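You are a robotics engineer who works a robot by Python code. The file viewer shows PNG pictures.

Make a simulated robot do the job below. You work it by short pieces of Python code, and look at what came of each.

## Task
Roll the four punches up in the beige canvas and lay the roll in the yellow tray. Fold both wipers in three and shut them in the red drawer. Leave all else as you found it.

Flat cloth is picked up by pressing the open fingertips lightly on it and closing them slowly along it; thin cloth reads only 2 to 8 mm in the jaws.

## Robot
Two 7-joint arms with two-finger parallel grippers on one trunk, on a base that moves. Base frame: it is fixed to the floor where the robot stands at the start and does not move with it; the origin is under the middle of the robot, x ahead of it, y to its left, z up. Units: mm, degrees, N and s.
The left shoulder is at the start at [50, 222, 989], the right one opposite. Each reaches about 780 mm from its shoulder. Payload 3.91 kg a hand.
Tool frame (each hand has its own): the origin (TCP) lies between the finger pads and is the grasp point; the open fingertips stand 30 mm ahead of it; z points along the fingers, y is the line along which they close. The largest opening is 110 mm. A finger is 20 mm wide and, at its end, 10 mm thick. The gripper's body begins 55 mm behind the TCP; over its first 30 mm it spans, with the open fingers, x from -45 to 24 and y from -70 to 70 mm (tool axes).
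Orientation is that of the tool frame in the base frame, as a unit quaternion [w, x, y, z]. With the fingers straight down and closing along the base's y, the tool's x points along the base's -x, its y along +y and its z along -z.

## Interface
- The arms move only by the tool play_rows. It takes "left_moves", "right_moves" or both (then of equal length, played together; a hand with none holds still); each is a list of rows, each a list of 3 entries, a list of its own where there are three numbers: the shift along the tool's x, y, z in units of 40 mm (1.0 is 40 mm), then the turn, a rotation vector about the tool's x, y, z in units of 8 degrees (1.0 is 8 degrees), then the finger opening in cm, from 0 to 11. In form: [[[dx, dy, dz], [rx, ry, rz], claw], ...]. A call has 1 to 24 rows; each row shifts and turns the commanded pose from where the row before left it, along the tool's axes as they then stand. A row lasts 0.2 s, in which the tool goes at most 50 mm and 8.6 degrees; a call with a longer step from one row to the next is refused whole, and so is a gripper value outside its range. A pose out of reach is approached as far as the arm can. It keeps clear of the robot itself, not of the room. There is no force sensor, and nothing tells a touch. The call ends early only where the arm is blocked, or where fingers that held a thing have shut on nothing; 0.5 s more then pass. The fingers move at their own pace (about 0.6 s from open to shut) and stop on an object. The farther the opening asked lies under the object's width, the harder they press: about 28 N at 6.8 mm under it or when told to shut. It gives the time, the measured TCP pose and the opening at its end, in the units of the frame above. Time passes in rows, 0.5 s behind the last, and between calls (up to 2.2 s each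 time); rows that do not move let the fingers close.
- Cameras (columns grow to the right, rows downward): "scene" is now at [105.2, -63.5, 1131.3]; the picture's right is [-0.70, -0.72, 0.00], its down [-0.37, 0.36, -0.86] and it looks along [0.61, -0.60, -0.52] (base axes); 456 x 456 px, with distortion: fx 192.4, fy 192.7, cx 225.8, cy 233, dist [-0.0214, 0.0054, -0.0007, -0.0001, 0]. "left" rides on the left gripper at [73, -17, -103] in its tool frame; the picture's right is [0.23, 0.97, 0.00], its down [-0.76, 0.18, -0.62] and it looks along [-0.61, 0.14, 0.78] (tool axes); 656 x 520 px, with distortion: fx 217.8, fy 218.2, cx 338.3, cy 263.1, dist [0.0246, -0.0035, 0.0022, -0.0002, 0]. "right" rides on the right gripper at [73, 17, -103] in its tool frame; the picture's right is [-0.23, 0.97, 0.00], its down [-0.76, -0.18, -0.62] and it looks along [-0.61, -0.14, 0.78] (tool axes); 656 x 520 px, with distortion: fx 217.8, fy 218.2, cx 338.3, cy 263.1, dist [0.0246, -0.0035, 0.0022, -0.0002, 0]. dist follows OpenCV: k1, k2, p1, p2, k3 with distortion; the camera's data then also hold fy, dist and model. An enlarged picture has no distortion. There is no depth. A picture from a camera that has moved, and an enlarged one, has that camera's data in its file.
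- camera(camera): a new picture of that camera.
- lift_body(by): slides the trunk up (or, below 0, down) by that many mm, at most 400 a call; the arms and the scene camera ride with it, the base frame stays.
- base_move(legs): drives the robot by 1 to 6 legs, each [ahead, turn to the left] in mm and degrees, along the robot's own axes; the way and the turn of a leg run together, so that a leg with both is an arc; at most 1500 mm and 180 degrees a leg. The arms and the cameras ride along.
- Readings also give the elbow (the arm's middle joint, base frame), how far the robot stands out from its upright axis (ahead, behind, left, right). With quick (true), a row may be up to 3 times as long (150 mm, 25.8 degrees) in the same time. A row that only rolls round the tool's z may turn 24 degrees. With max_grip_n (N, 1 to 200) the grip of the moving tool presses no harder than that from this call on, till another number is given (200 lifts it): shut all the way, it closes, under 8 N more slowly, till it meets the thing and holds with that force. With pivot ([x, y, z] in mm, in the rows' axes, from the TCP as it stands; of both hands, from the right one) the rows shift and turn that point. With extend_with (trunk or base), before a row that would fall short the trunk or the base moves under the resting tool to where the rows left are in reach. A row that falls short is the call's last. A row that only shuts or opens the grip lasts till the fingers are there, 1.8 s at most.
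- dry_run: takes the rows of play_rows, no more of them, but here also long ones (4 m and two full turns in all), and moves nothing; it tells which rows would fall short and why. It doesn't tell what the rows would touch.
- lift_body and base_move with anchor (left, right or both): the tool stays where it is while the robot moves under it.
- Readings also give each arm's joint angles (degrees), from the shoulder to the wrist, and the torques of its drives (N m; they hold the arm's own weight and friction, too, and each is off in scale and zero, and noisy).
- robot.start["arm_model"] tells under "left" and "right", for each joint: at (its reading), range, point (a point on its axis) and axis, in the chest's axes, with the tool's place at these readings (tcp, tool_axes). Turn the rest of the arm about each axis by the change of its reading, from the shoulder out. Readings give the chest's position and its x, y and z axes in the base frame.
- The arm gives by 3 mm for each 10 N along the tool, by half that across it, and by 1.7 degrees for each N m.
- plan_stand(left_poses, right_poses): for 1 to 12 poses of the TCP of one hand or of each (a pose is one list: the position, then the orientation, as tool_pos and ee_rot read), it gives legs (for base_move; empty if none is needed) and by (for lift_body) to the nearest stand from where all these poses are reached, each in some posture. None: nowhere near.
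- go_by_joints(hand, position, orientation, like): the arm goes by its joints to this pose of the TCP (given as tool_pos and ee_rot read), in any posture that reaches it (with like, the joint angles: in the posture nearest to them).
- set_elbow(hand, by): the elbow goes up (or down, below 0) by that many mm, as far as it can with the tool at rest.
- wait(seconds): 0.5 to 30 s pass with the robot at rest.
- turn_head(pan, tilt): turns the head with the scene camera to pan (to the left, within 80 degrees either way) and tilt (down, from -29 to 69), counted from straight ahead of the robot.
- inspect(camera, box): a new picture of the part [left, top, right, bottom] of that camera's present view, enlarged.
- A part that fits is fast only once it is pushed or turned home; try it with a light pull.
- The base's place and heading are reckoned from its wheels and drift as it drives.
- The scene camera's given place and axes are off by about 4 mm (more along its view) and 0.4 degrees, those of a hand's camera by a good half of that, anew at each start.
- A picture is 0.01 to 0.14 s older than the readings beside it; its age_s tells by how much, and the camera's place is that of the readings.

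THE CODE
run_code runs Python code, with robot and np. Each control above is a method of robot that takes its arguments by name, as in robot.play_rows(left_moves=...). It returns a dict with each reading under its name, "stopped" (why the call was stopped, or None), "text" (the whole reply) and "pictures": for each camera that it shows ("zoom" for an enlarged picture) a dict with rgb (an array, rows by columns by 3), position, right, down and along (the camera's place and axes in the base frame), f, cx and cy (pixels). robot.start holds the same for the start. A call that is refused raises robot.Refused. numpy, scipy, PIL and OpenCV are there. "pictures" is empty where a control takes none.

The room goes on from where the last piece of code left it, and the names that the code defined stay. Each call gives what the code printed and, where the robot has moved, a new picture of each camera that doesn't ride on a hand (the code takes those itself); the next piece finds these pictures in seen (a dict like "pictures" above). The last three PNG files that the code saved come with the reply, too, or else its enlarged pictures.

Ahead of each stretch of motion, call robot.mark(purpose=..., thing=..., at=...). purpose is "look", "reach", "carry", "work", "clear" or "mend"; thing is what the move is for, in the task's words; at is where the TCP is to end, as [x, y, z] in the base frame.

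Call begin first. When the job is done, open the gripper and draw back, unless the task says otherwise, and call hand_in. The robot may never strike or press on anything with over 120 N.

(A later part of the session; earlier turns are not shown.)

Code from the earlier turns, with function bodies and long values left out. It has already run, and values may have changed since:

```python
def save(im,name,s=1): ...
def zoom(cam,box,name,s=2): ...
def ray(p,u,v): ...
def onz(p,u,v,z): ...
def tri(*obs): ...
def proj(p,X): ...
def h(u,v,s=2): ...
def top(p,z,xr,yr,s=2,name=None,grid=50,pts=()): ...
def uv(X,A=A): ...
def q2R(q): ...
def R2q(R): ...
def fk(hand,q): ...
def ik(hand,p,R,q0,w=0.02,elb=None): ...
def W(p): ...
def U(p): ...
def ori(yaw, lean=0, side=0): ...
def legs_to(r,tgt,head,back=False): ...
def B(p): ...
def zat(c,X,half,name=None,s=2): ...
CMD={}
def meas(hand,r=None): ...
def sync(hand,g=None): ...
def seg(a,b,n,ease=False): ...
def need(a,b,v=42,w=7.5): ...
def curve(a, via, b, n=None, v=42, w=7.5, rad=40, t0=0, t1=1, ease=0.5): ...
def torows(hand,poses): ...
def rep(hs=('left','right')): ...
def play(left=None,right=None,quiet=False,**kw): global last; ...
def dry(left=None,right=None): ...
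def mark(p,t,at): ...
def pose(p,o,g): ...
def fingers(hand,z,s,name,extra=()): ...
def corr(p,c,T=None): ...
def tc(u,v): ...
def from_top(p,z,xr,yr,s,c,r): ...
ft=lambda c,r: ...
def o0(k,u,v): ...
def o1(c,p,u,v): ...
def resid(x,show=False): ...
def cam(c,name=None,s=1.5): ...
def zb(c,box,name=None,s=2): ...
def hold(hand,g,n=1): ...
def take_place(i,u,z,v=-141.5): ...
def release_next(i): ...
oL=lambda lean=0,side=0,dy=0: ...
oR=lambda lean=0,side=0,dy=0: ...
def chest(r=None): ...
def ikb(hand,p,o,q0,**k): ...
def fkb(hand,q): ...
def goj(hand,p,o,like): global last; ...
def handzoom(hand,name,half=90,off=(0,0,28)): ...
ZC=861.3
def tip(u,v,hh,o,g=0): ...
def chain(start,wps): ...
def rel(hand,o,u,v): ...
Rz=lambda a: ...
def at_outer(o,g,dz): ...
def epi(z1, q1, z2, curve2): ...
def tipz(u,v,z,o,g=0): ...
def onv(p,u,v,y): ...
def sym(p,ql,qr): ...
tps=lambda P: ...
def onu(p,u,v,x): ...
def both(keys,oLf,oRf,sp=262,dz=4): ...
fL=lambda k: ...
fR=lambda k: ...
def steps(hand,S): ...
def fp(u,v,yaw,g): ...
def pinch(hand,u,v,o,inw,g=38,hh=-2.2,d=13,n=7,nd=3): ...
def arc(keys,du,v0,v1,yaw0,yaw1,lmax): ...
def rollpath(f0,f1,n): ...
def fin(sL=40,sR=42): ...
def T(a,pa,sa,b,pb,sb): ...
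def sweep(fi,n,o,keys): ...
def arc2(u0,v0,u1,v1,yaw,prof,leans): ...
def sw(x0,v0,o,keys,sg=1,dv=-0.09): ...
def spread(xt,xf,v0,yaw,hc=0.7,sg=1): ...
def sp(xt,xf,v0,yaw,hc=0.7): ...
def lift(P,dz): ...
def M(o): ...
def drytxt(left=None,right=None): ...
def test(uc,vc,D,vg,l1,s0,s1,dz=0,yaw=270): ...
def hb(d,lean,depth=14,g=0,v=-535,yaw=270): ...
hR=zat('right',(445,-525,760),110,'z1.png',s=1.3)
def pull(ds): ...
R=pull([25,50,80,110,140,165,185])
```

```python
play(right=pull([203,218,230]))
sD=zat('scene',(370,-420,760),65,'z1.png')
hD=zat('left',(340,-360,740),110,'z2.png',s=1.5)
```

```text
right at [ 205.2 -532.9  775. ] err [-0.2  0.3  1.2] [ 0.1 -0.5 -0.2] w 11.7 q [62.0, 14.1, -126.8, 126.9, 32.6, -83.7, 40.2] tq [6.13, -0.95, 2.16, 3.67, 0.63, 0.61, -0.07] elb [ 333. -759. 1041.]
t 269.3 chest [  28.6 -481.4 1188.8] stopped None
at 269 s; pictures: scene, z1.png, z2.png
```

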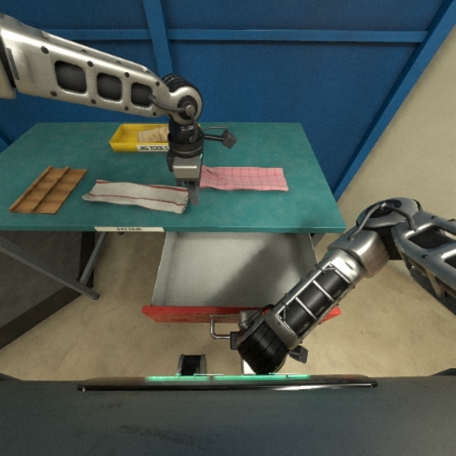

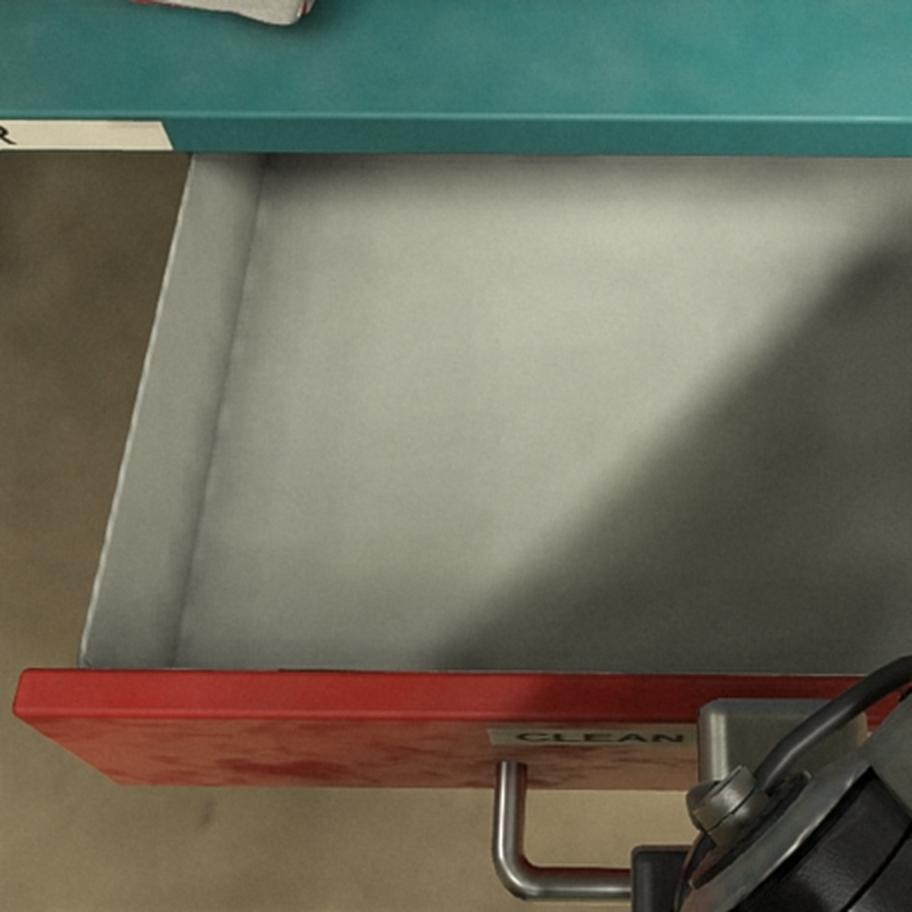

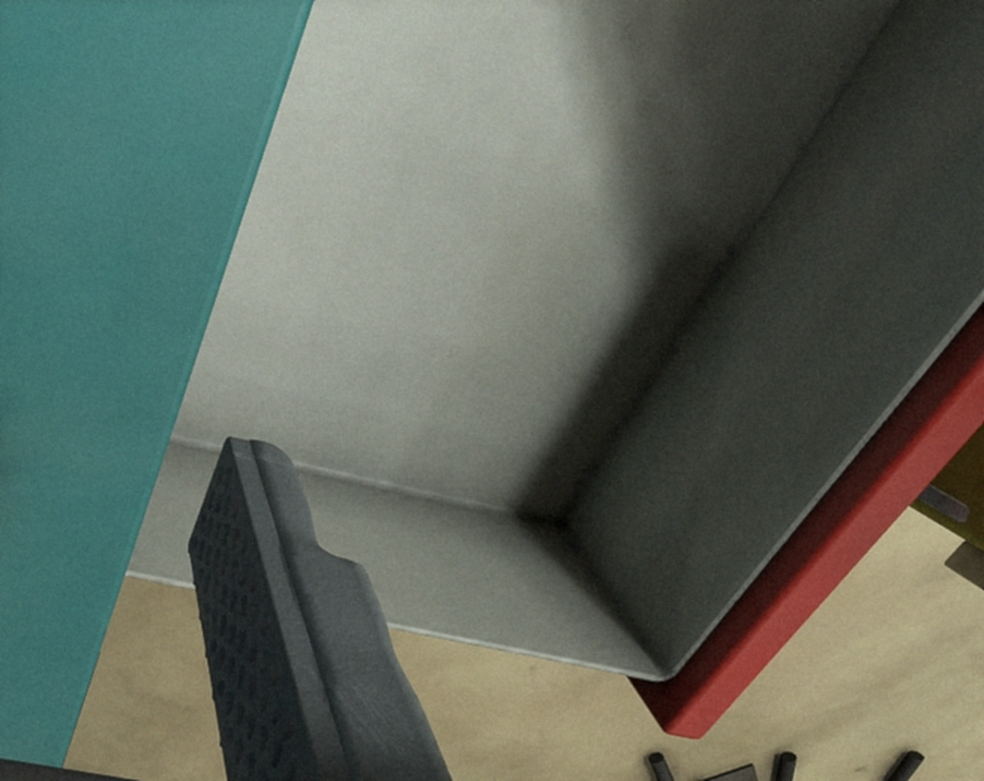

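```python
print('panel top inner-left',T(sD,(22,670),2,hD,(668,735),1.5))
print('panel top outer-left',T(sD,(13,712),2,hD,(700,738),1.5))
print('box corner top',T(sD,(82,664),2,hD,(665,679),1.5))
for z in (700,710,715,720,725,730):
    print(z,'floor line scene',np.round(onz(sD,*h(215,440),z),1),np.round(onz(sD,*h(260,180),z),1),'| hand',np.round(onz(hD,*h(400,489,1.5),z),1),'corner',np.round(onz(hD,*h(565,523,1.5),z),1))
for z in (800,810,820): print(z,'wall top',np.round(onz(sD,*h(135,410),z),1),np.round(onz(hD,*h(450,637,1.5),z),1))
zs=zat('scene',(610,-370,868),100)
top(zs,ZC+6,(490,780),(-720,0),1.5,'t.png',grid=50)
pl=cam('left'); top(pl,ZC+5,(490,780),(-520,-280),3,'t2.png',grid=20);
```

```text
panel top inner-left (array([ 265.1, -283.8,  826.4]), [0.6, 0.6])
panel top outer-left (array([ 251.8, -283.9,  825.1]), [0.8, 0.8])
box corner top (array([ 270.2, -299.2,  814.6]), [0.4, 0.4])
700 floor line scene [ 403.2 -295.8  700. ] [ 553.  -295.2  700. ] | hand [ 336.8 -295.1  700. ] corner [ 257.5 -295.7  700. ]
710 floor line scene [ 398.8 -298.9  710. ] [ 546.2 -298.3  710. ] | hand [ 341.8 -299.9  710. ] corner [ 264.6 -300.4  710. ]
715 floor line scene [ 396.7 -300.4  715. ] [ 542.8 -299.8  715. ] | hand [ 344.3 -302.2  715. ] corner [ 268.1 -302.8  715. ]
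720 floor line scene [ 394.5 -302.   720. ] [ 539.4 -301.4  720. ] | hand [ 346.8 -304.6  720. ] corner [ 271.6 -305.1  720. ]
725 floor line scene [ 392.3 -303.5  725. ] [ 536.  -302.9  725. ] | hand [ 349.2 -307.   725. ] corner [ 275.2 -307.5  725. ]
730 floor line scene [ 390.2 -305.1  730. ] [ 532.5 -304.5  730. ] | hand [ 351.7 -309.3  730. ] corner [ 278.7 -309.8  730. ]
800 wall top [ 372.8 -292.4  800. ] [ 343.1 -290.4  800. ]
810 wall top [ 368.2 -296.2  810. ] [ 349.7 -297.   810. ]
820 wall top [ 363.6 -300.   820. ] [ 356.2 -303.6  820. ]
at 269 s; pictures: t.png, t2.png
```

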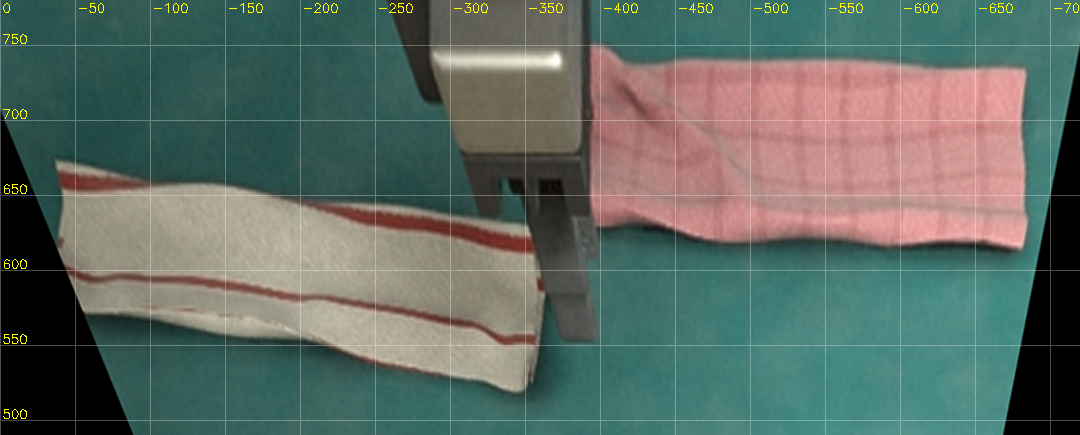

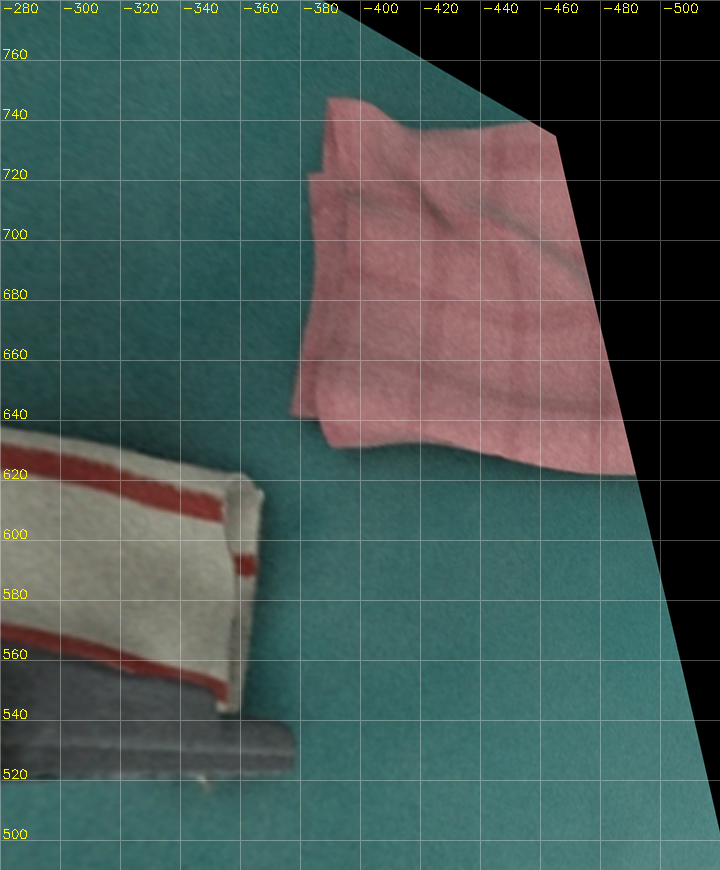

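```python
oLc=ori(-92,1.2,0); oRc=ori(269,1.6,0)
R=[hb(230,10,14,32,v=-533)]+chain(hb(230,10,14,32,v=-533),[(hb(230,10,-22,32,v=-533),1)])
R+=curve(R[-1],[tipz(225,-560,880,ori(270,8,0))[0],tipz(440,-630,935,ori(270,4,0))[0]],tip(598,-662,45,oRc,40),n=13)
L=[CMD['left']]*7+chain(CMD['left'],[(tip(613,-404,45,oLc,40),len(R)-7)])
print([np.round(tps(p)).tolist() for p in R]); print(steps('right',R)); print(drytxt(left=L,right=R))
```

```text
[[211.0, -533.0, 744.0], [204.0, -533.0, 780.0], [209.0, -539.0, 802.0], [215.0, -547.0, 831.0], [226.0, -557.0, 864.0], [256.0, -570.0, 888.0], [297.0, -583.0, 898.0], [340.0, -598.0, 909.0], [384.0, -612.0, 921.0], [428.0, -625.0, 930.0], [471.0, -636.0, 929.0], [511.0, -644.0, 922.0], [546.0, -652.0, 916.0], [576.0, -657.0, 910.0], [598.0, -662.0, 906.0]]
[(0.2, 0.0), (36.0, 0.0), (23.3, 0.4), (30.8, 0.5), (36.7, 0.6), (40.9, 0.7), (45.1, 0.8), (47.1, 0.8), (47.8, 0.8), (47.0, 0.8), (44.9, 0.8), (41.7, 0.7), (36.9, 0.6), (30.8, 0.5), (23.3, 0.4)]
15 rows: right hand would fall short: row 2 (row 2: the arm would meet the robot's body; short by 29.0 mm and 0.0 degrees; another posture of the arm reaches the last pose; with extend_with the robot looks for a place from which the rows are in reach)
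at 269 s; pictures: scene
```

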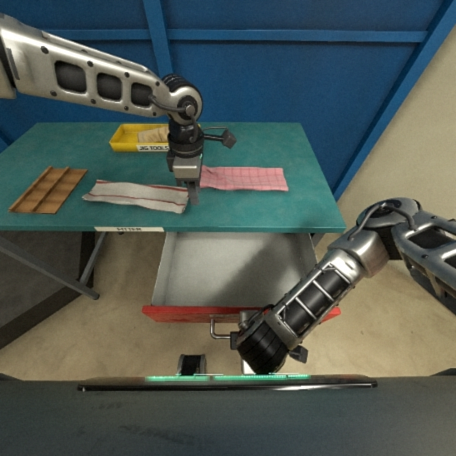

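```python
r0=hb(230,10,14,28,v=-533)
R=[r0]+chain(r0,[(tipz(211.5,-533,775,ori(270,4,0),28),1),(tipz(214,-537,812,ori(270,-1,0),28),1),(tipz(228,-545,852,ori(270,-4,0),30),1)])
R+=curve(R[-1],[tipz(262,-560,890,ori(270,-4,0))[0],tipz(440,-630,930,ori(270,0,0))[0]],tip(598,-662,45,oRc,40),n=11,ease=0.25)
L=[CMD['left']]*7+chain(CMD['left'],[(tip(613,-404,45,oLc,40),len(R)-7)])
print([np.round(tps(p)).tolist() for p in R]); print(steps('right',R)); print(drytxt(left=L,right=R))
```

```text
[[211.0, -533.0, 744.0], [212.0, -533.0, 775.0], [214.0, -537.0, 812.0], [228.0, -545.0, 852.0], [248.0, -554.0, 873.0], [275.0, -565.0, 890.0], [309.0, -578.0, 900.0], [345.0, -593.0, 909.0], [382.0, -607.0, 917.0], [421.0, -622.0, 925.0], [460.0, -634.0, 926.0], [499.0, -642.0, 921.0], [535.0, -649.0, 916.0], [569.0, -656.0, 911.0], [598.0, -662.0, 906.0]]
[(0.2, 0.0), (31.4, 6.0), (37.6, 5.0), (43.6, 3.0), (30.0, 0.4), (34.0, 0.5), (37.3, 0.5), (39.6, 0.6), (41.0, 0.6), (41.4, 0.6), (40.9, 0.6), (39.6, 0.6), (37.3, 0.5), (34.1, 0.5), (30.0, 0.4)]
15 rows: every row is in reach
at 269 s; pictures: scene
```

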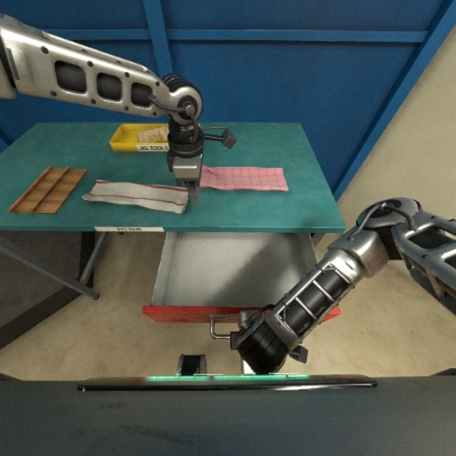

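```python
mark('clear','red drawer',(230,-545,882))
play(right=R[:4],quiet=True) if False else None
mark('reach','pink wiper',(653,-533,936))
play(left=L,right=R)
last=robot.base_move(legs=[[48,0]])
print(last['stopped'],last['robot x, y, heading'])
sync('left',40); sync('right',40); rep()
zl=zat('left',(655,-410,ZC),90); zr=zat('right',(645,-665,ZC),90)
top(zl,ZC+5,(610,720),(-460,-350),6,'t1.png',grid=20,pts=fp(663,-404,-92,40))
top(zr,ZC+5,(595,705),(-715,-605),6,'t2.png',grid=20,pts=fp(648,-662,269,40))
sD=zat('scene',(370,-520,760),110,'z1.png')
```

```text
left at [ 613.1 -403.9  935.9] err [ 0.8  0.1 -0.4] [0.2 0.2 0.2] w 40.3 q [94.0, 3.9, -118.2, 45.3, -67.5, 72.8, -55.1] tq [14.73, 0.0, 3.48, -1.47, 0.08, -0.02, 0.01] elb [ 375. -253. 1200.]
right at [ 597.9 -661.8  936.4] err [0.7 0.2 0.1] [-0.   0.1  0. ] w 39.8 q [87.4, 27.2, -98.2, 64.2, 91.1, -79.3, -51.3] tq [16.02, -0.57, 5.04, -0.27, 0.03, 0.0, 0.0] elb [ 355. -819. 1173.]
t 273.7 chest [  28.8 -481.5 1188.4] stopped None
None [35.0, -488.5, -5.0]
left at [ 662.6 -403.5  935.6] err [0. 0. 0.] [0. 0. 0.] w 40.3 q [94.0, 3.9, -118.2, 45.2, -67.5, 72.8, -55.1] tq [15.06, 0.69, 3.72, -1.74, 0.07, 0.03, -0.01] elb [ 424. -254. 1200.]
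right at [ 647.2 -661.2  935.9] err [0. 0. 0.] [0. 0. 0.] w 39.8 q [87.4, 27.1, -98.2, 64.2, 91.0, -79.3, -51.2] tq [16.66, 0.16, 4.98, -0.24, 0.04, 0.05, -0.06] elb [ 404. -819. 1173.]
t 274.9 chest [  78.4 -481.  1188.4] stopped None
at 275 s; pictures: scene, t1.png, t2.png, z1.png
```

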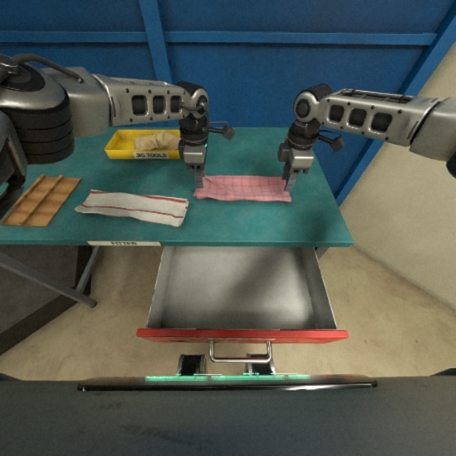

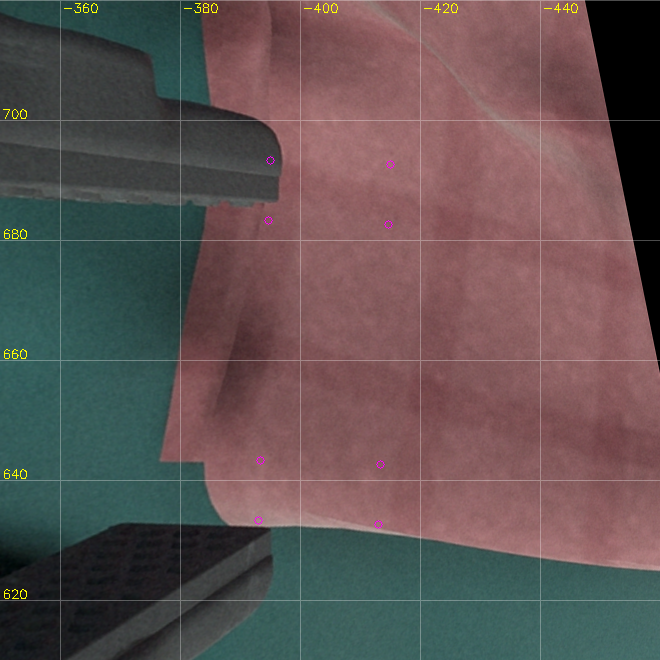

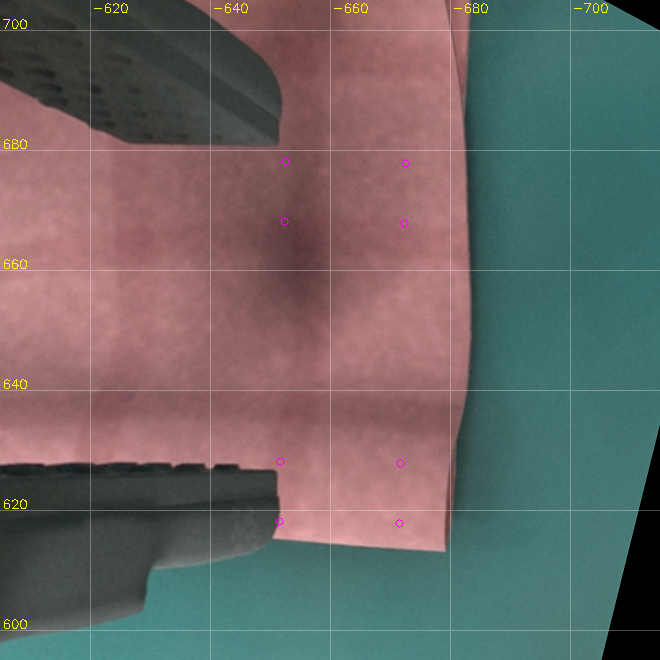

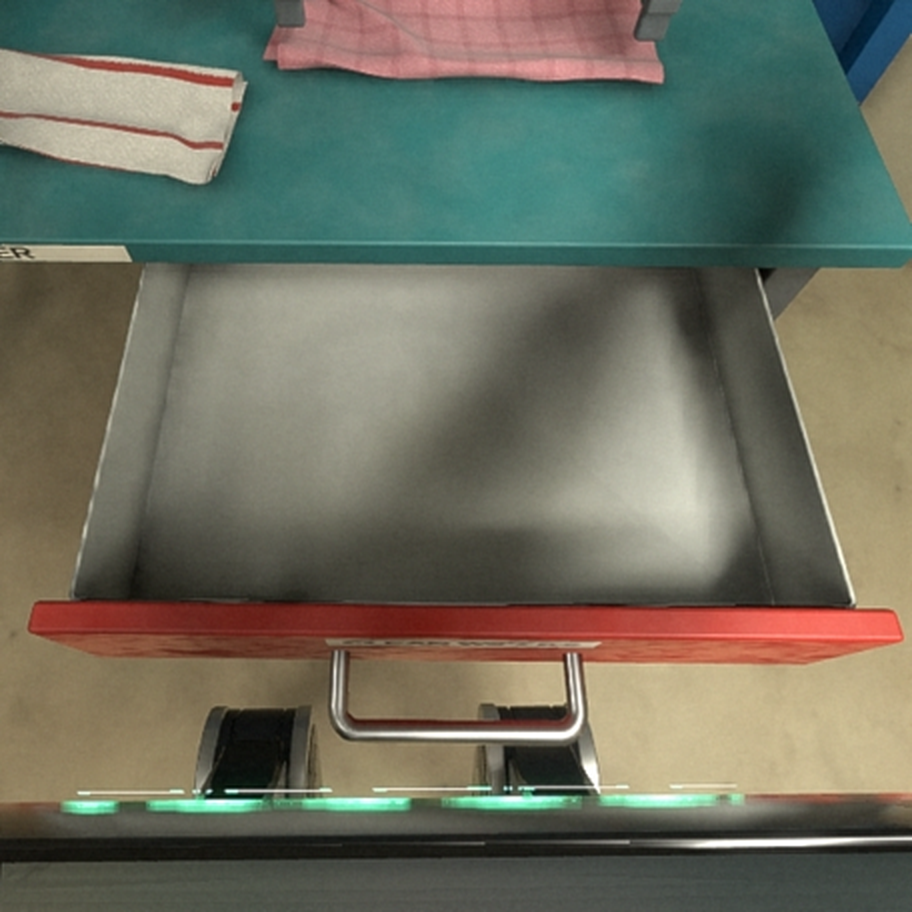

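```python
a=onz(sD,*h(103,450),815); b=onz(sD,*h(812,450),815); print(np.round(a,1),np.round(b,1))
for z in (710,715,720,725): print(z,np.round(onz(sD,*h(155,450),z),1),np.round(onz(sD,*h(741,450),z),1))
L=pinch('left',665,-408,oLc,(1,0),g=40,hh=0.3,nd=3)
R=pinch('right',648,-662,oRc,(1,0),g=40,hh=-0.4,nd=3)
print(drytxt(left=L,right=R))
play(left=L,right=R)
handzoom('left','z1.png',90); handzoom('right','z2.png',90)
zs=zat('scene',(680,-535,868),52,'z.png')
```

```text
[ 352.2 -298.3  815. ] [ 351.9 -736.8  815. ]
710 [ 386.5 -297.8  710. ] [ 386.1 -739.3  710. ]
715 [ 384.8 -299.3  715. ] [ 384.5 -737.1  715. ]
720 [ 383.2 -300.9  720. ] [ 382.9 -734.9  720. ]
725 [ 381.6 -302.5  725. ] [ 381.2 -732.7  725. ]
12 rows: every row is in reach
left at [ 676.8 -407.9  894. ] err [-0.6  0.1  2.4] [ 0.1 -0.3  0.1] w 2.4 q [86.2, -2.6, -117.9, 29.8, -68.2, 72.0, -62.0] tq [12.73, 0.16, 2.34, -1.57, -0.05, -0.14, -0.01] elb [ 421. -287. 1159.]
right at [ 660.  -662.   893.2] err [-0.2  0.   2.3] [ 0.1 -0.2  0. ] w 2.4 q [82.2, 23.2, -97.8, 55.5, 89.2, -75.5, -55.4] tq [14.33, -0.41, 3.52, -0.68, -0.1, 0.2, -0.08] elb [ 410. -799. 1147.]
t 277.4 chest [  77.3 -481.  1188.4] stopped None
at 277 s; pictures: scene, z1.png, z2.png, z.png
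```

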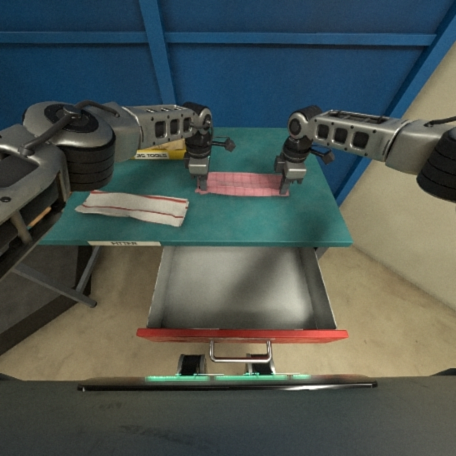

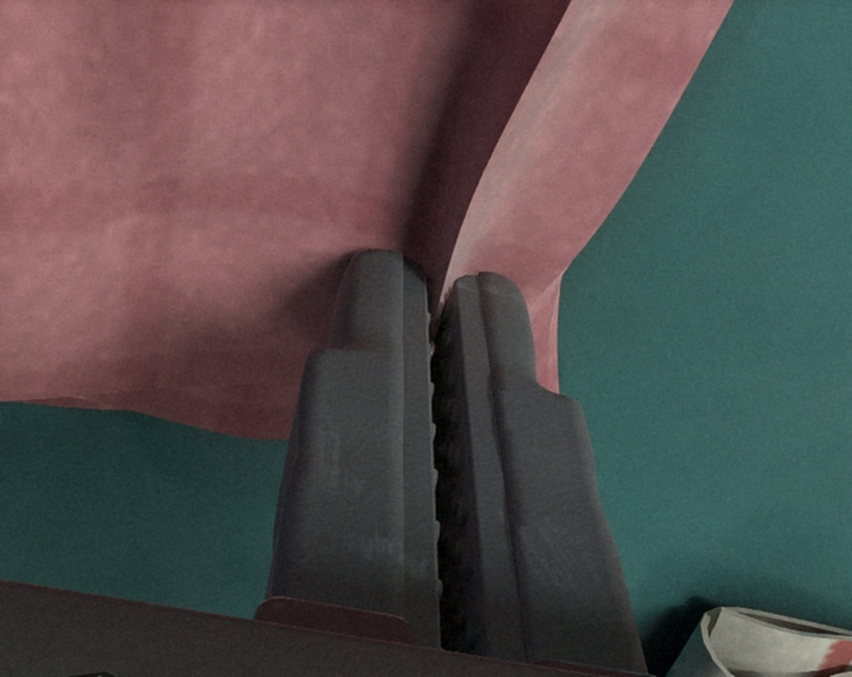

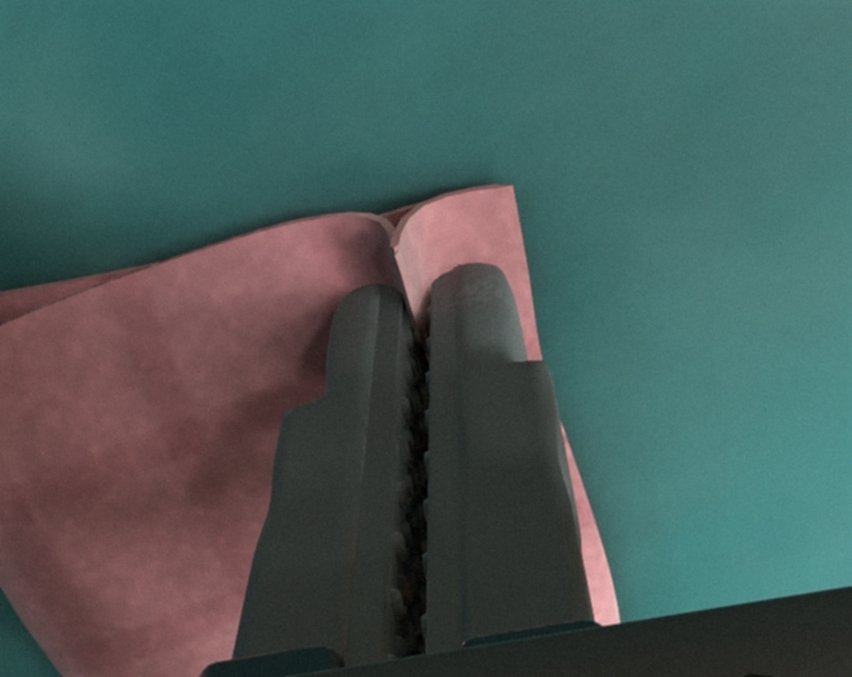

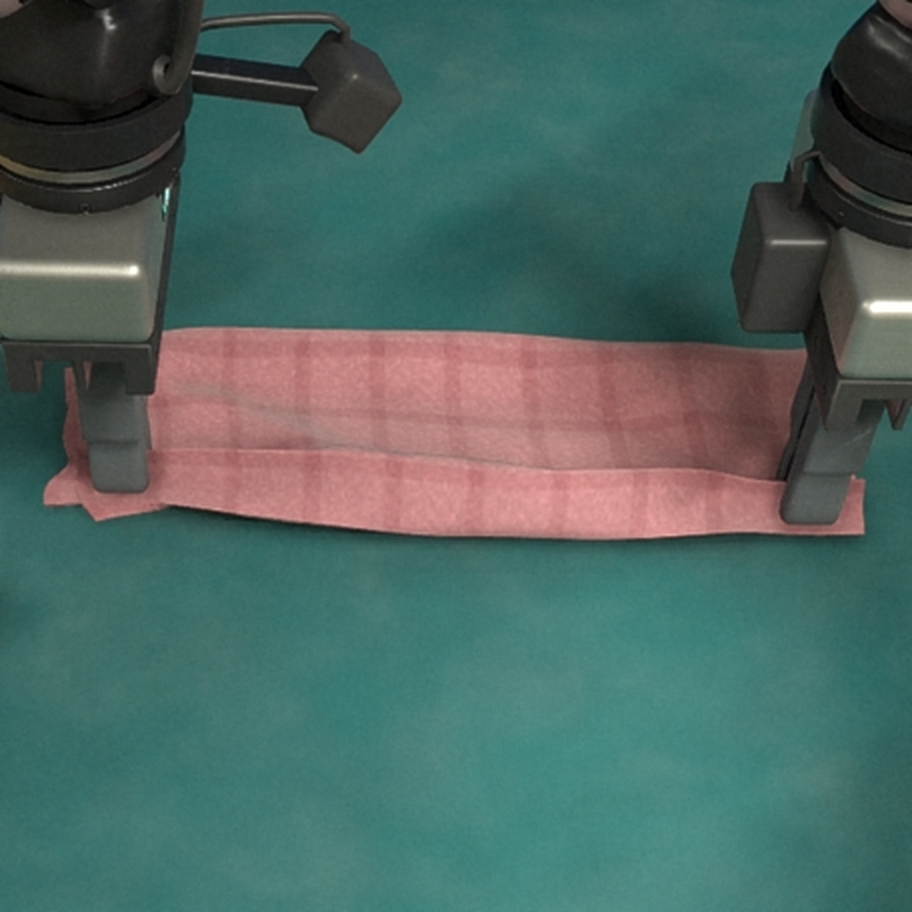

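```python
top(zs,ZC+4,(600,780),(-720,-350),2.7,'t.png',grid=20)
hR=zat('right',(690,-675,866),120,'z2.png',s=1.5)
hL=zat('left',(700,-410,866),130,'z1.png',s=1.5)
```

```text
at 277 s; pictures: t.png, z2.png, z1.png
```

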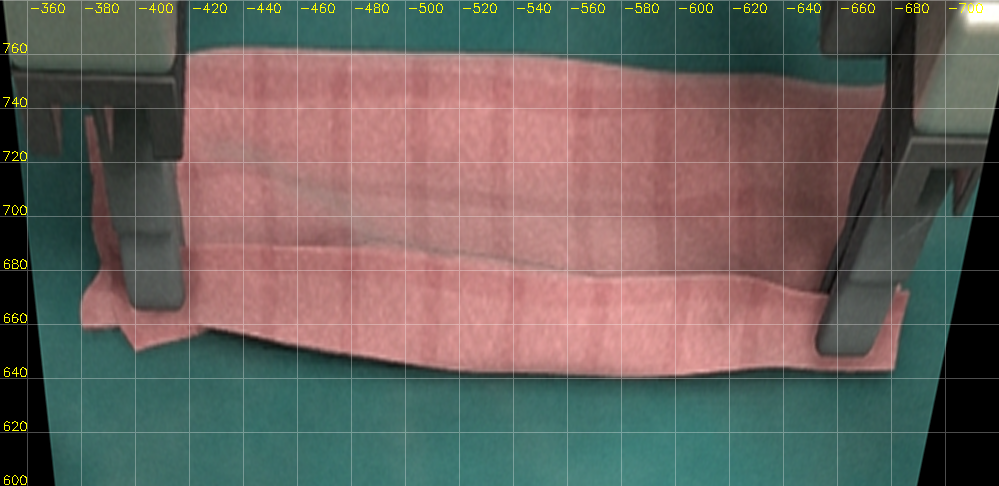

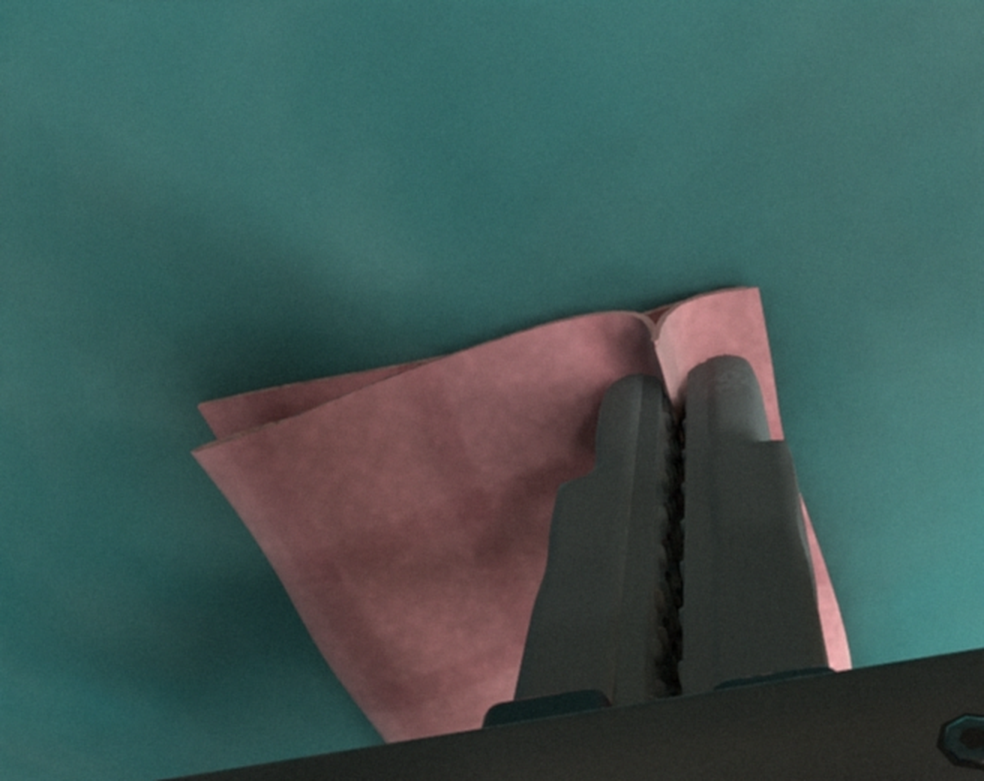

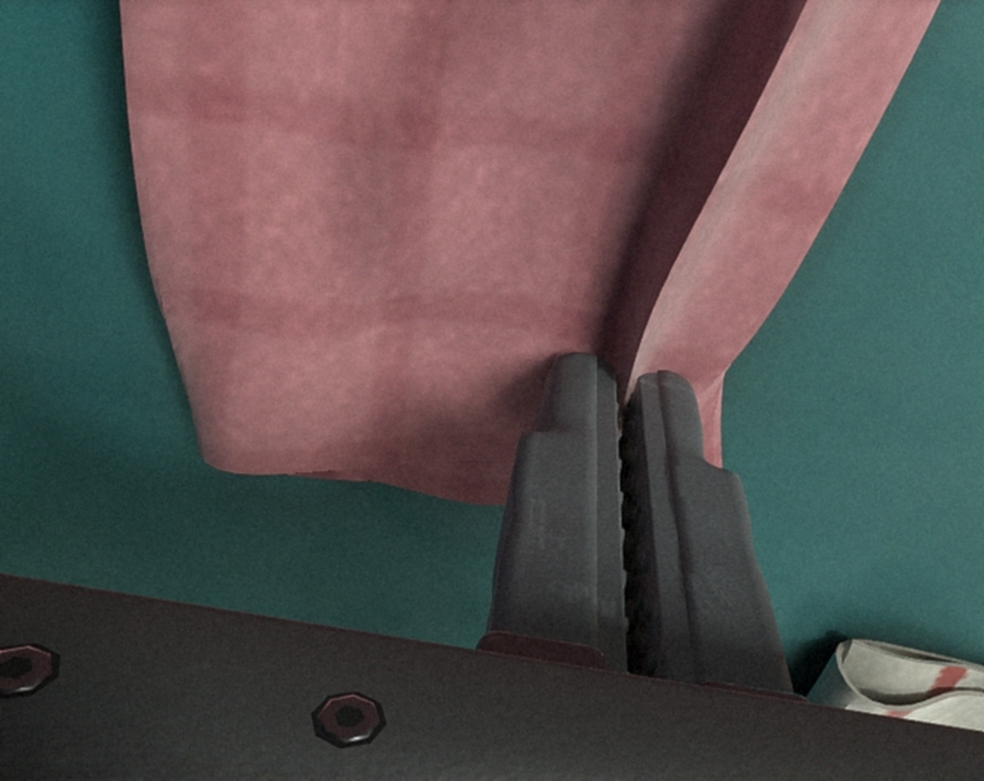

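```python
qL=np.array([86.2, -2.6, -117.9, 29.8, -68.2, 72.0, -62.0]); qR=np.array([82.2, 23.2, -97.8, 55.5, 89.2, -75.5, -55.4])
for ln in (50,60,70):
    L=chain(CMD['left'],[(tip(560,-412,2,ori(-90,0,0),34),2),(tip(470,-416,2,ori(-90,0,0),34),2),(tip(455,-416,5,ori(-90,ln/2,0),60),2),(tip(455,-416,-15,ori(-90,ln,0),60),2),(tip(468,-416,5,ori(-90,ln,0),0),1)])
    R=chain(CMD['right'],[(tip(560,-666,2,ori(270,0,0),34),2),(tip(470,-670,2,ori(270,0,0),34),2),(tip(455,-670,5,ori(270,ln/2,0),60),2),(tip(455,-670,-15,ori(270,ln,0),60),2),(tip(468,-670,5,ori(270,ln,0),0),1)])
    print(ln,drytxt(left=L,right=R))
    a=qL;b=qR
    for p,r in zip(L,R): A=ikb('left',p[0],p[1],a); Bq=ikb('right',r[0],r[1],b); a=A[0]; b=Bq[0]
    print(A,Bq)
```

```text
50 9 rows: every row is in reach
(array([  92.8,    8.1, -136.4,  127.2, -157. ,   89.2,   50.7]), 0.0, array([347., 250.,   0.])) (array([  64.1,   57.2, -112.5,  137.3,   -5. ,  -79.5,   13.3]), 0.0, array([ 206., -462.,  -84.]))
60 9 rows: every row is in reach
(array([  90.9,   -0.2, -143.6,  125.3, -162.2,   98.9,   60.4]), 0.0, array([348., 210., -12.])) (array([  58.7,   55.6, -116. ,  135.1,  -22.5,  -83.7,   18.6]), 0.0, array([ 202., -458., -103.]))
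70 9 rows: left hand would fall short: row 8, 9 (row 8: joint 3, 5 at its end (1 is at the shoulder); short by 8.0 mm and 7.0 degrees; another posture of the arm reaches the last pose; with extend_with the robot looks for a place from which the rows are in reach)
(array([  86.2,   -5.7, -147. ,  120.9, -164. ,  109.1,   64.4]), 6.8, array([343., 182., -36.])) (array([  54.1,   53.1, -119.1,  130.4,  -37.6,  -88.4,   23.4]), 0.0, array([ 200., -450., -121.]))
at 277 s; pictures: scene
```

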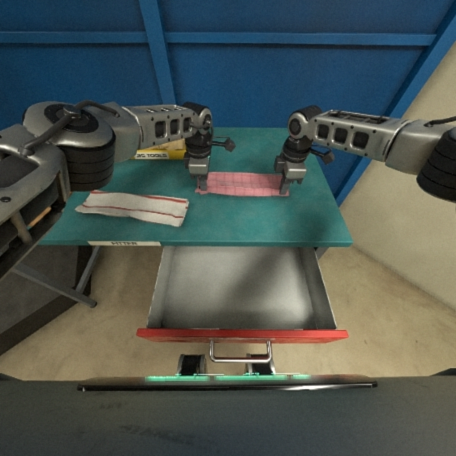

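```python
oLs=ori(-91,0.8,0); oRs=ori(270,1.0,0)
L=[tip(678-g/2,-408,0.8,oLs,g) for g in (13,19,25,30)]+chain(tip(663,-408,0.8,oLs,30),[(tip(620,-412,0.9,oLs,30),2)])
R=[tip(661-g/2,-662,0.2,oRs,g) for g in (13,19,25,30)]+chain(tip(646,-662,0.2,oRs,30),[(tip(607,-666,0.3,oRs,30),2)])
mark('carry','pink wiper',(476,-543,892))
play(left=L,right=R)
zs=zat('scene',(640,-535,868),55,'z.png')
top(zs,ZC+4,(560,760),(-720,-350),2.7,'t.png',grid=20)
hR=zat('right',(630,-680,866),120,'z2.png',s=1.3)
```

```text
left at [ 619.4 -411.3  893.9] err [-0.2  0.7  1.7] [-0.4 -0.3  0.2] w 29.8 q [93.5, 8.7, -120.7, 61.6, -71.9, 64.7, -43.2] tq [12.34, 0.09, 3.91, -1.47, 0.04, 0.16, -0.06] elb [ 423. -229. 1197.]
right at [ 606.9 -665.9  892.8] err [0.4 0.1 1.2] [-0.  -0.2 -0.1] w 29.8 q [83.9, 32.9, -100.7, 75.9, 87.5, -74.3, -45.4] tq [13.83, 0.06, 4.48, 0.17, 0.17, -0.24, 0.01] elb [ 390. -846. 1157.]
t 279.0 chest [  77.9 -481.  1188.4] stopped None
at 279 s; pictures: scene, z.png, t.png, z2.png
```

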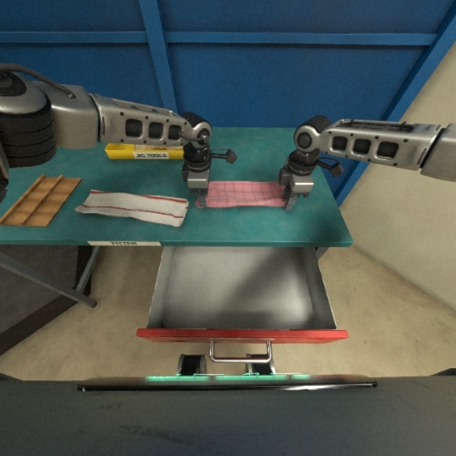

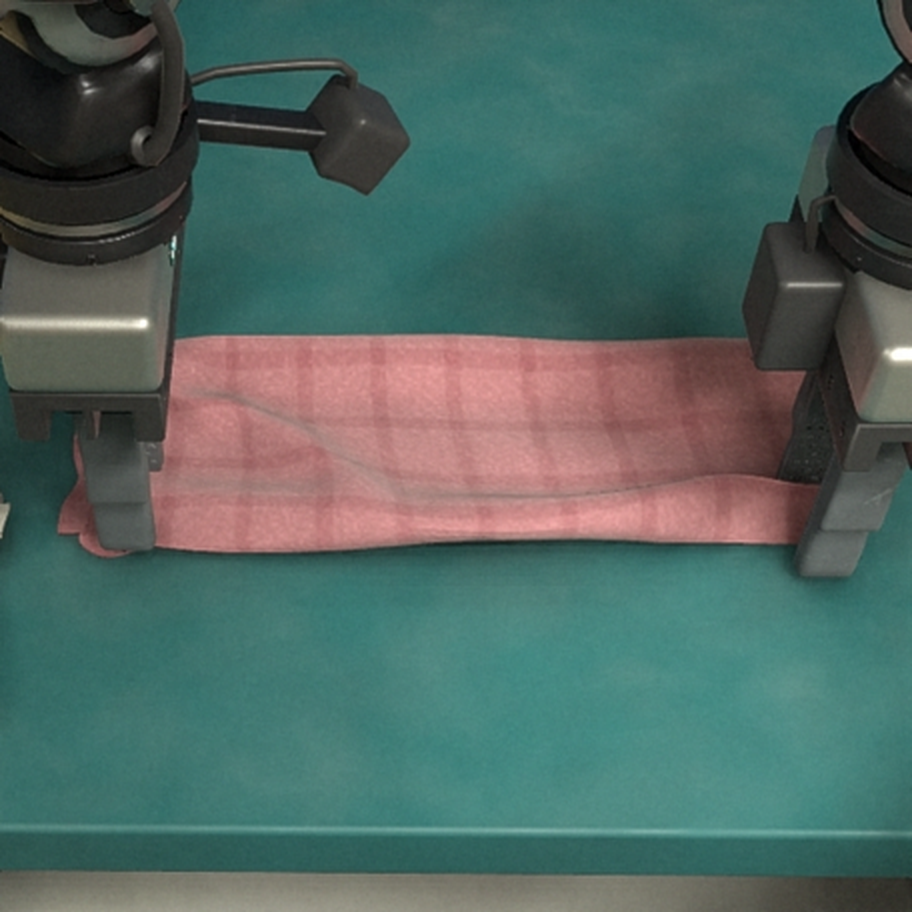

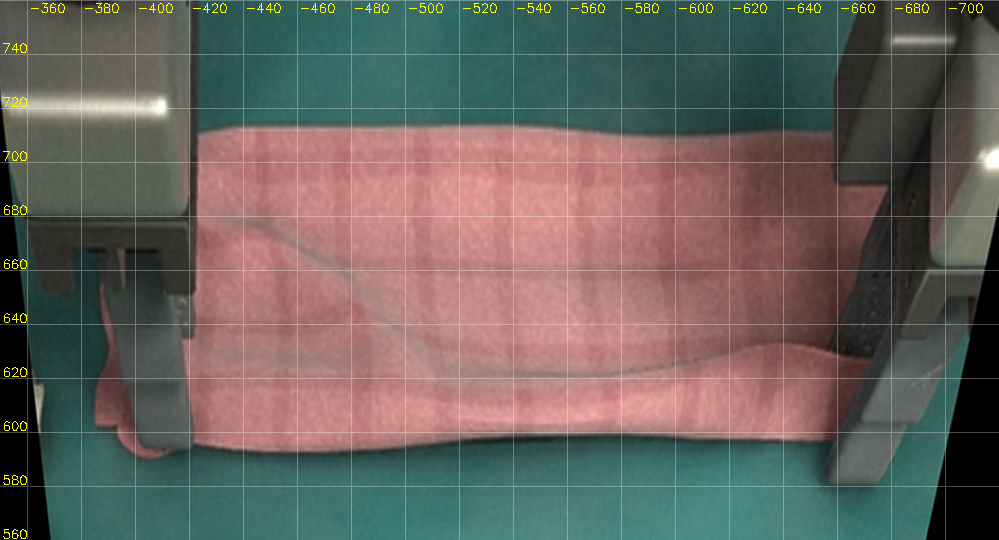

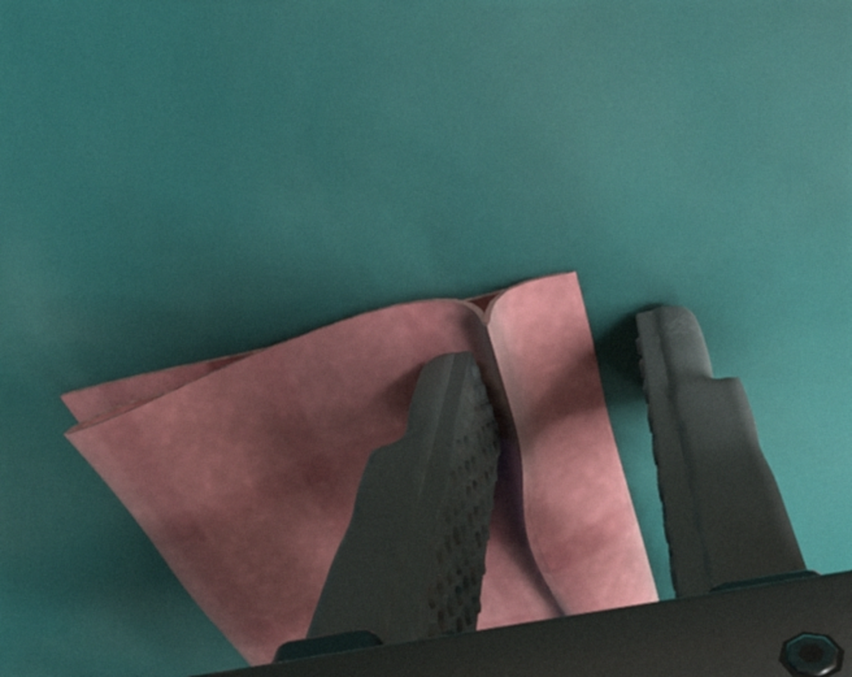

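```python
L=chain(CMD['left'],[(tip(600,-414,0.9,oLs,30),1),(tip(490,-416,0.9,oLs,30),3),(tip(470,-416,0.9,oLs,30),1)])
R=chain(CMD['right'],[(tip(587,-668,0.3,oRs,30),1),(tip(476,-670,0.3,oRs,30),3),(tip(456,-670,0.3,oRs,30),1)])
play(left=L,right=R)
zs=zat('scene',(500,-535,860),68,'z.png')
hR=zat('right',(470,-680,860),110,'z2.png',s=1.3)
hL=zat('left',(470,-415,860),110,'z1.png',s=1.3)
```

```text
left at [ 469.4 -415.   893.5] err [-0.1  1.   1.3] [-0.4 -0.3  0.2] w 30.1 q [104.8, 16.6, -128.4, 105.0, -84.4, 53.5, -9.4] tq [10.02, 0.15, 4.23, 0.22, 0.23, 0.14, 0.06] elb [ 409. -186. 1251.]
right at [ 455.3 -669.7  892.6] err [-0.2  0.3  1. ] [ 0.1 -0.3 -0.2] w 29.8 q [84.2, 51.0, -104.9, 117.0, 76.4, -74.0, -20.8] tq [9.14, 0.41, 3.68, 0.74, 0.36, -0.14, -0.08] elb [ 333. -920. 1163.]
t 280.5 chest [  77.9 -480.8 1188.9] stopped None
at 280 s; pictures: scene, z.png, z2.png, z1.png
```

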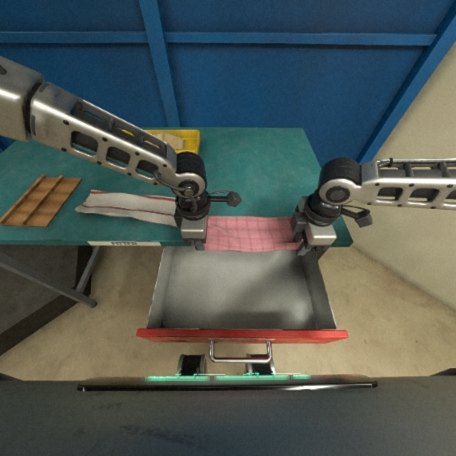

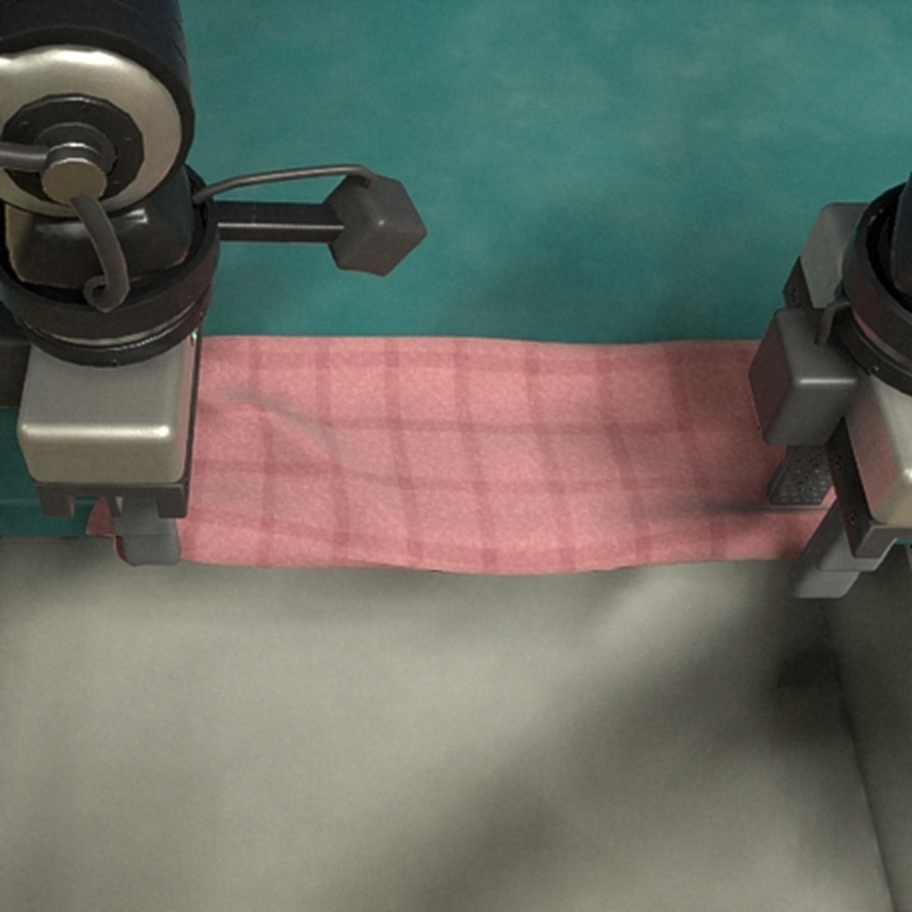

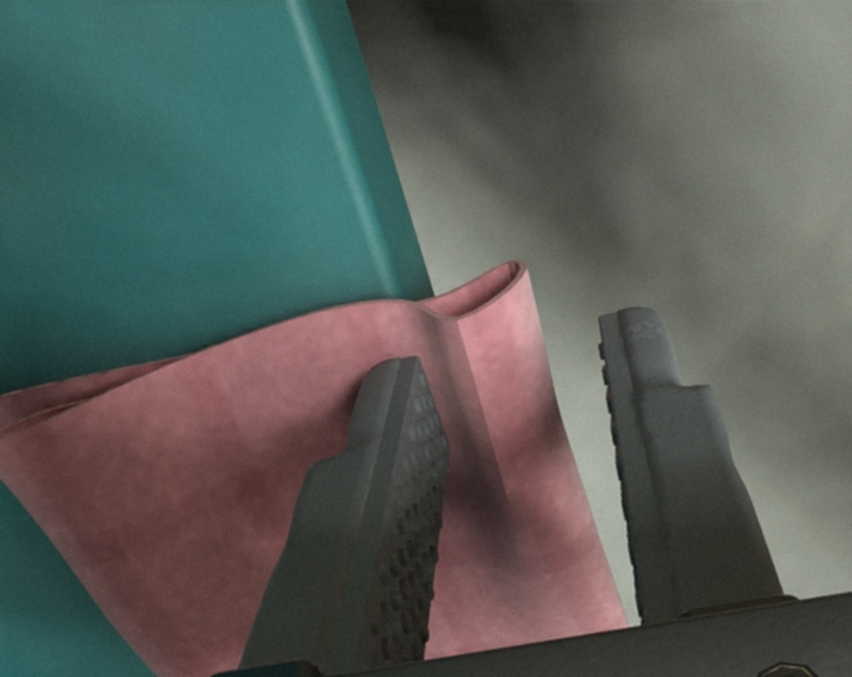

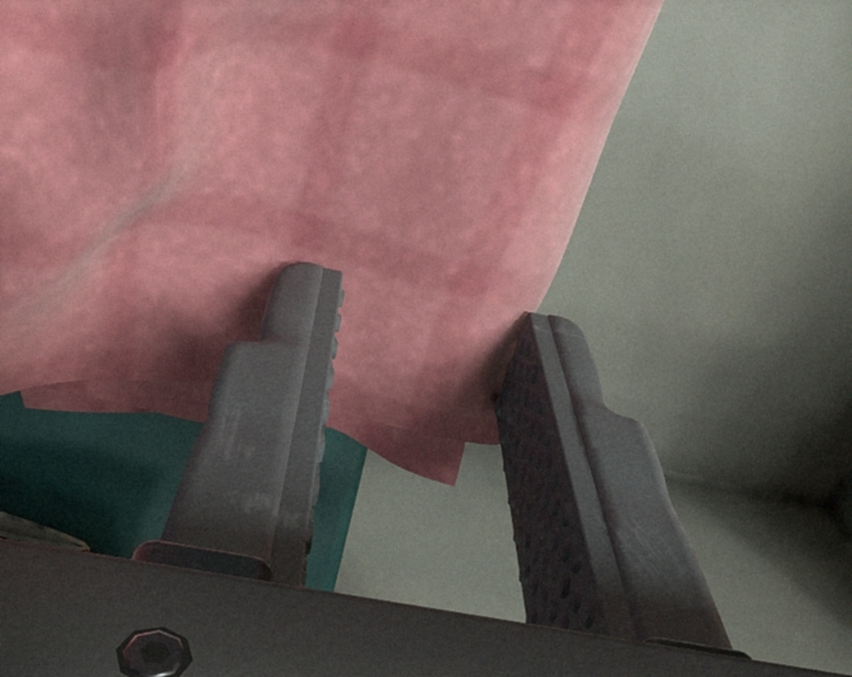

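```python
def onv(p,x,y,v):
    a=onz(p,x,y,861.); c=np.array(p['position']); t=(v-c[1])/(a[1]-c[1]); return c+t*(a-c)
for v in (-684,-688,-692): print(v,np.round(onv(hR,*h(523,263,1.3),v),1),np.round(onv(hR,*h(458,320,1.3),v),1),np.round(onv(hR,*h(415,301,1.3),v),1))
print('side edge on bench',np.round(onz(hR,*h(330,308,1.3),863),1))
for z in (845,850,855,860): print(z,'scene',np.round(onz(zs,*h(780,559),z),1),np.round(onz(zs,*h(200,563),z),1),np.round(onz(zs,*h(500,573),z),1),'| R',np.round(onz(hR,*h(565,440,1.3),z),1),'L',np.round(onz(hL,*h(570,250,1.3),z),1))
print('edge',np.round(onz(hR,*h(340,130,1.3),859),1), np.round(onz(zs,*h(20,505),859),1))
print('inner corner L',T(zs,(86,533),2,hL,(456,486),1.3))
```

```text
-684 [ 451.4 -684.   846.7] [ 462.  -684.   865.3] [ 471.1 -684.   853.3]
-688 [ 450.2 -688.   857.2] [ 460.1 -688.   874.5] [ 468.5 -688.   863.4]
-692 [ 449.  -692.   867.7] [ 458.1 -692.   883.7] [ 465.9 -692.   873.4]
side edge on bench [ 482.9 -689.8  863. ]
845 scene [ 458.1 -667.   845. ] [ 456.4 -431.1  845. ] [ 451.6 -552.5  845. ] | R [ 451.8 -644.1  845. ] L [ 446.7 -430.5  845. ]
850 scene [ 455.2 -664.9  850. ] [ 453.5 -431.7  850. ] [ 448.8 -551.7  850. ] | R [ 451.2 -647.3  850. ] L [ 448.1 -432.2  850. ]
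855 scene [ 452.2 -662.8  855. ] [ 450.6 -432.2  855. ] [ 445.9 -550.9  855. ] | R [ 450.6 -650.5  855. ] L [ 449.4 -434.   855. ]
860 scene [ 449.3 -660.8  860. ] [ 447.7 -432.7  860. ] [ 443.1 -550.1  860. ] | R [ 450.1 -653.6  860. ] L [ 450.7 -435.8  860. ]
edge [ 472.3 -715.   859. ] [ 475.4 -358.2  859. ]
inner corner L (array([ 458.1, -387.9,  865.2]), [0.3, 0.3])
at 280 s; pictures: none, as the robot has not moved
```

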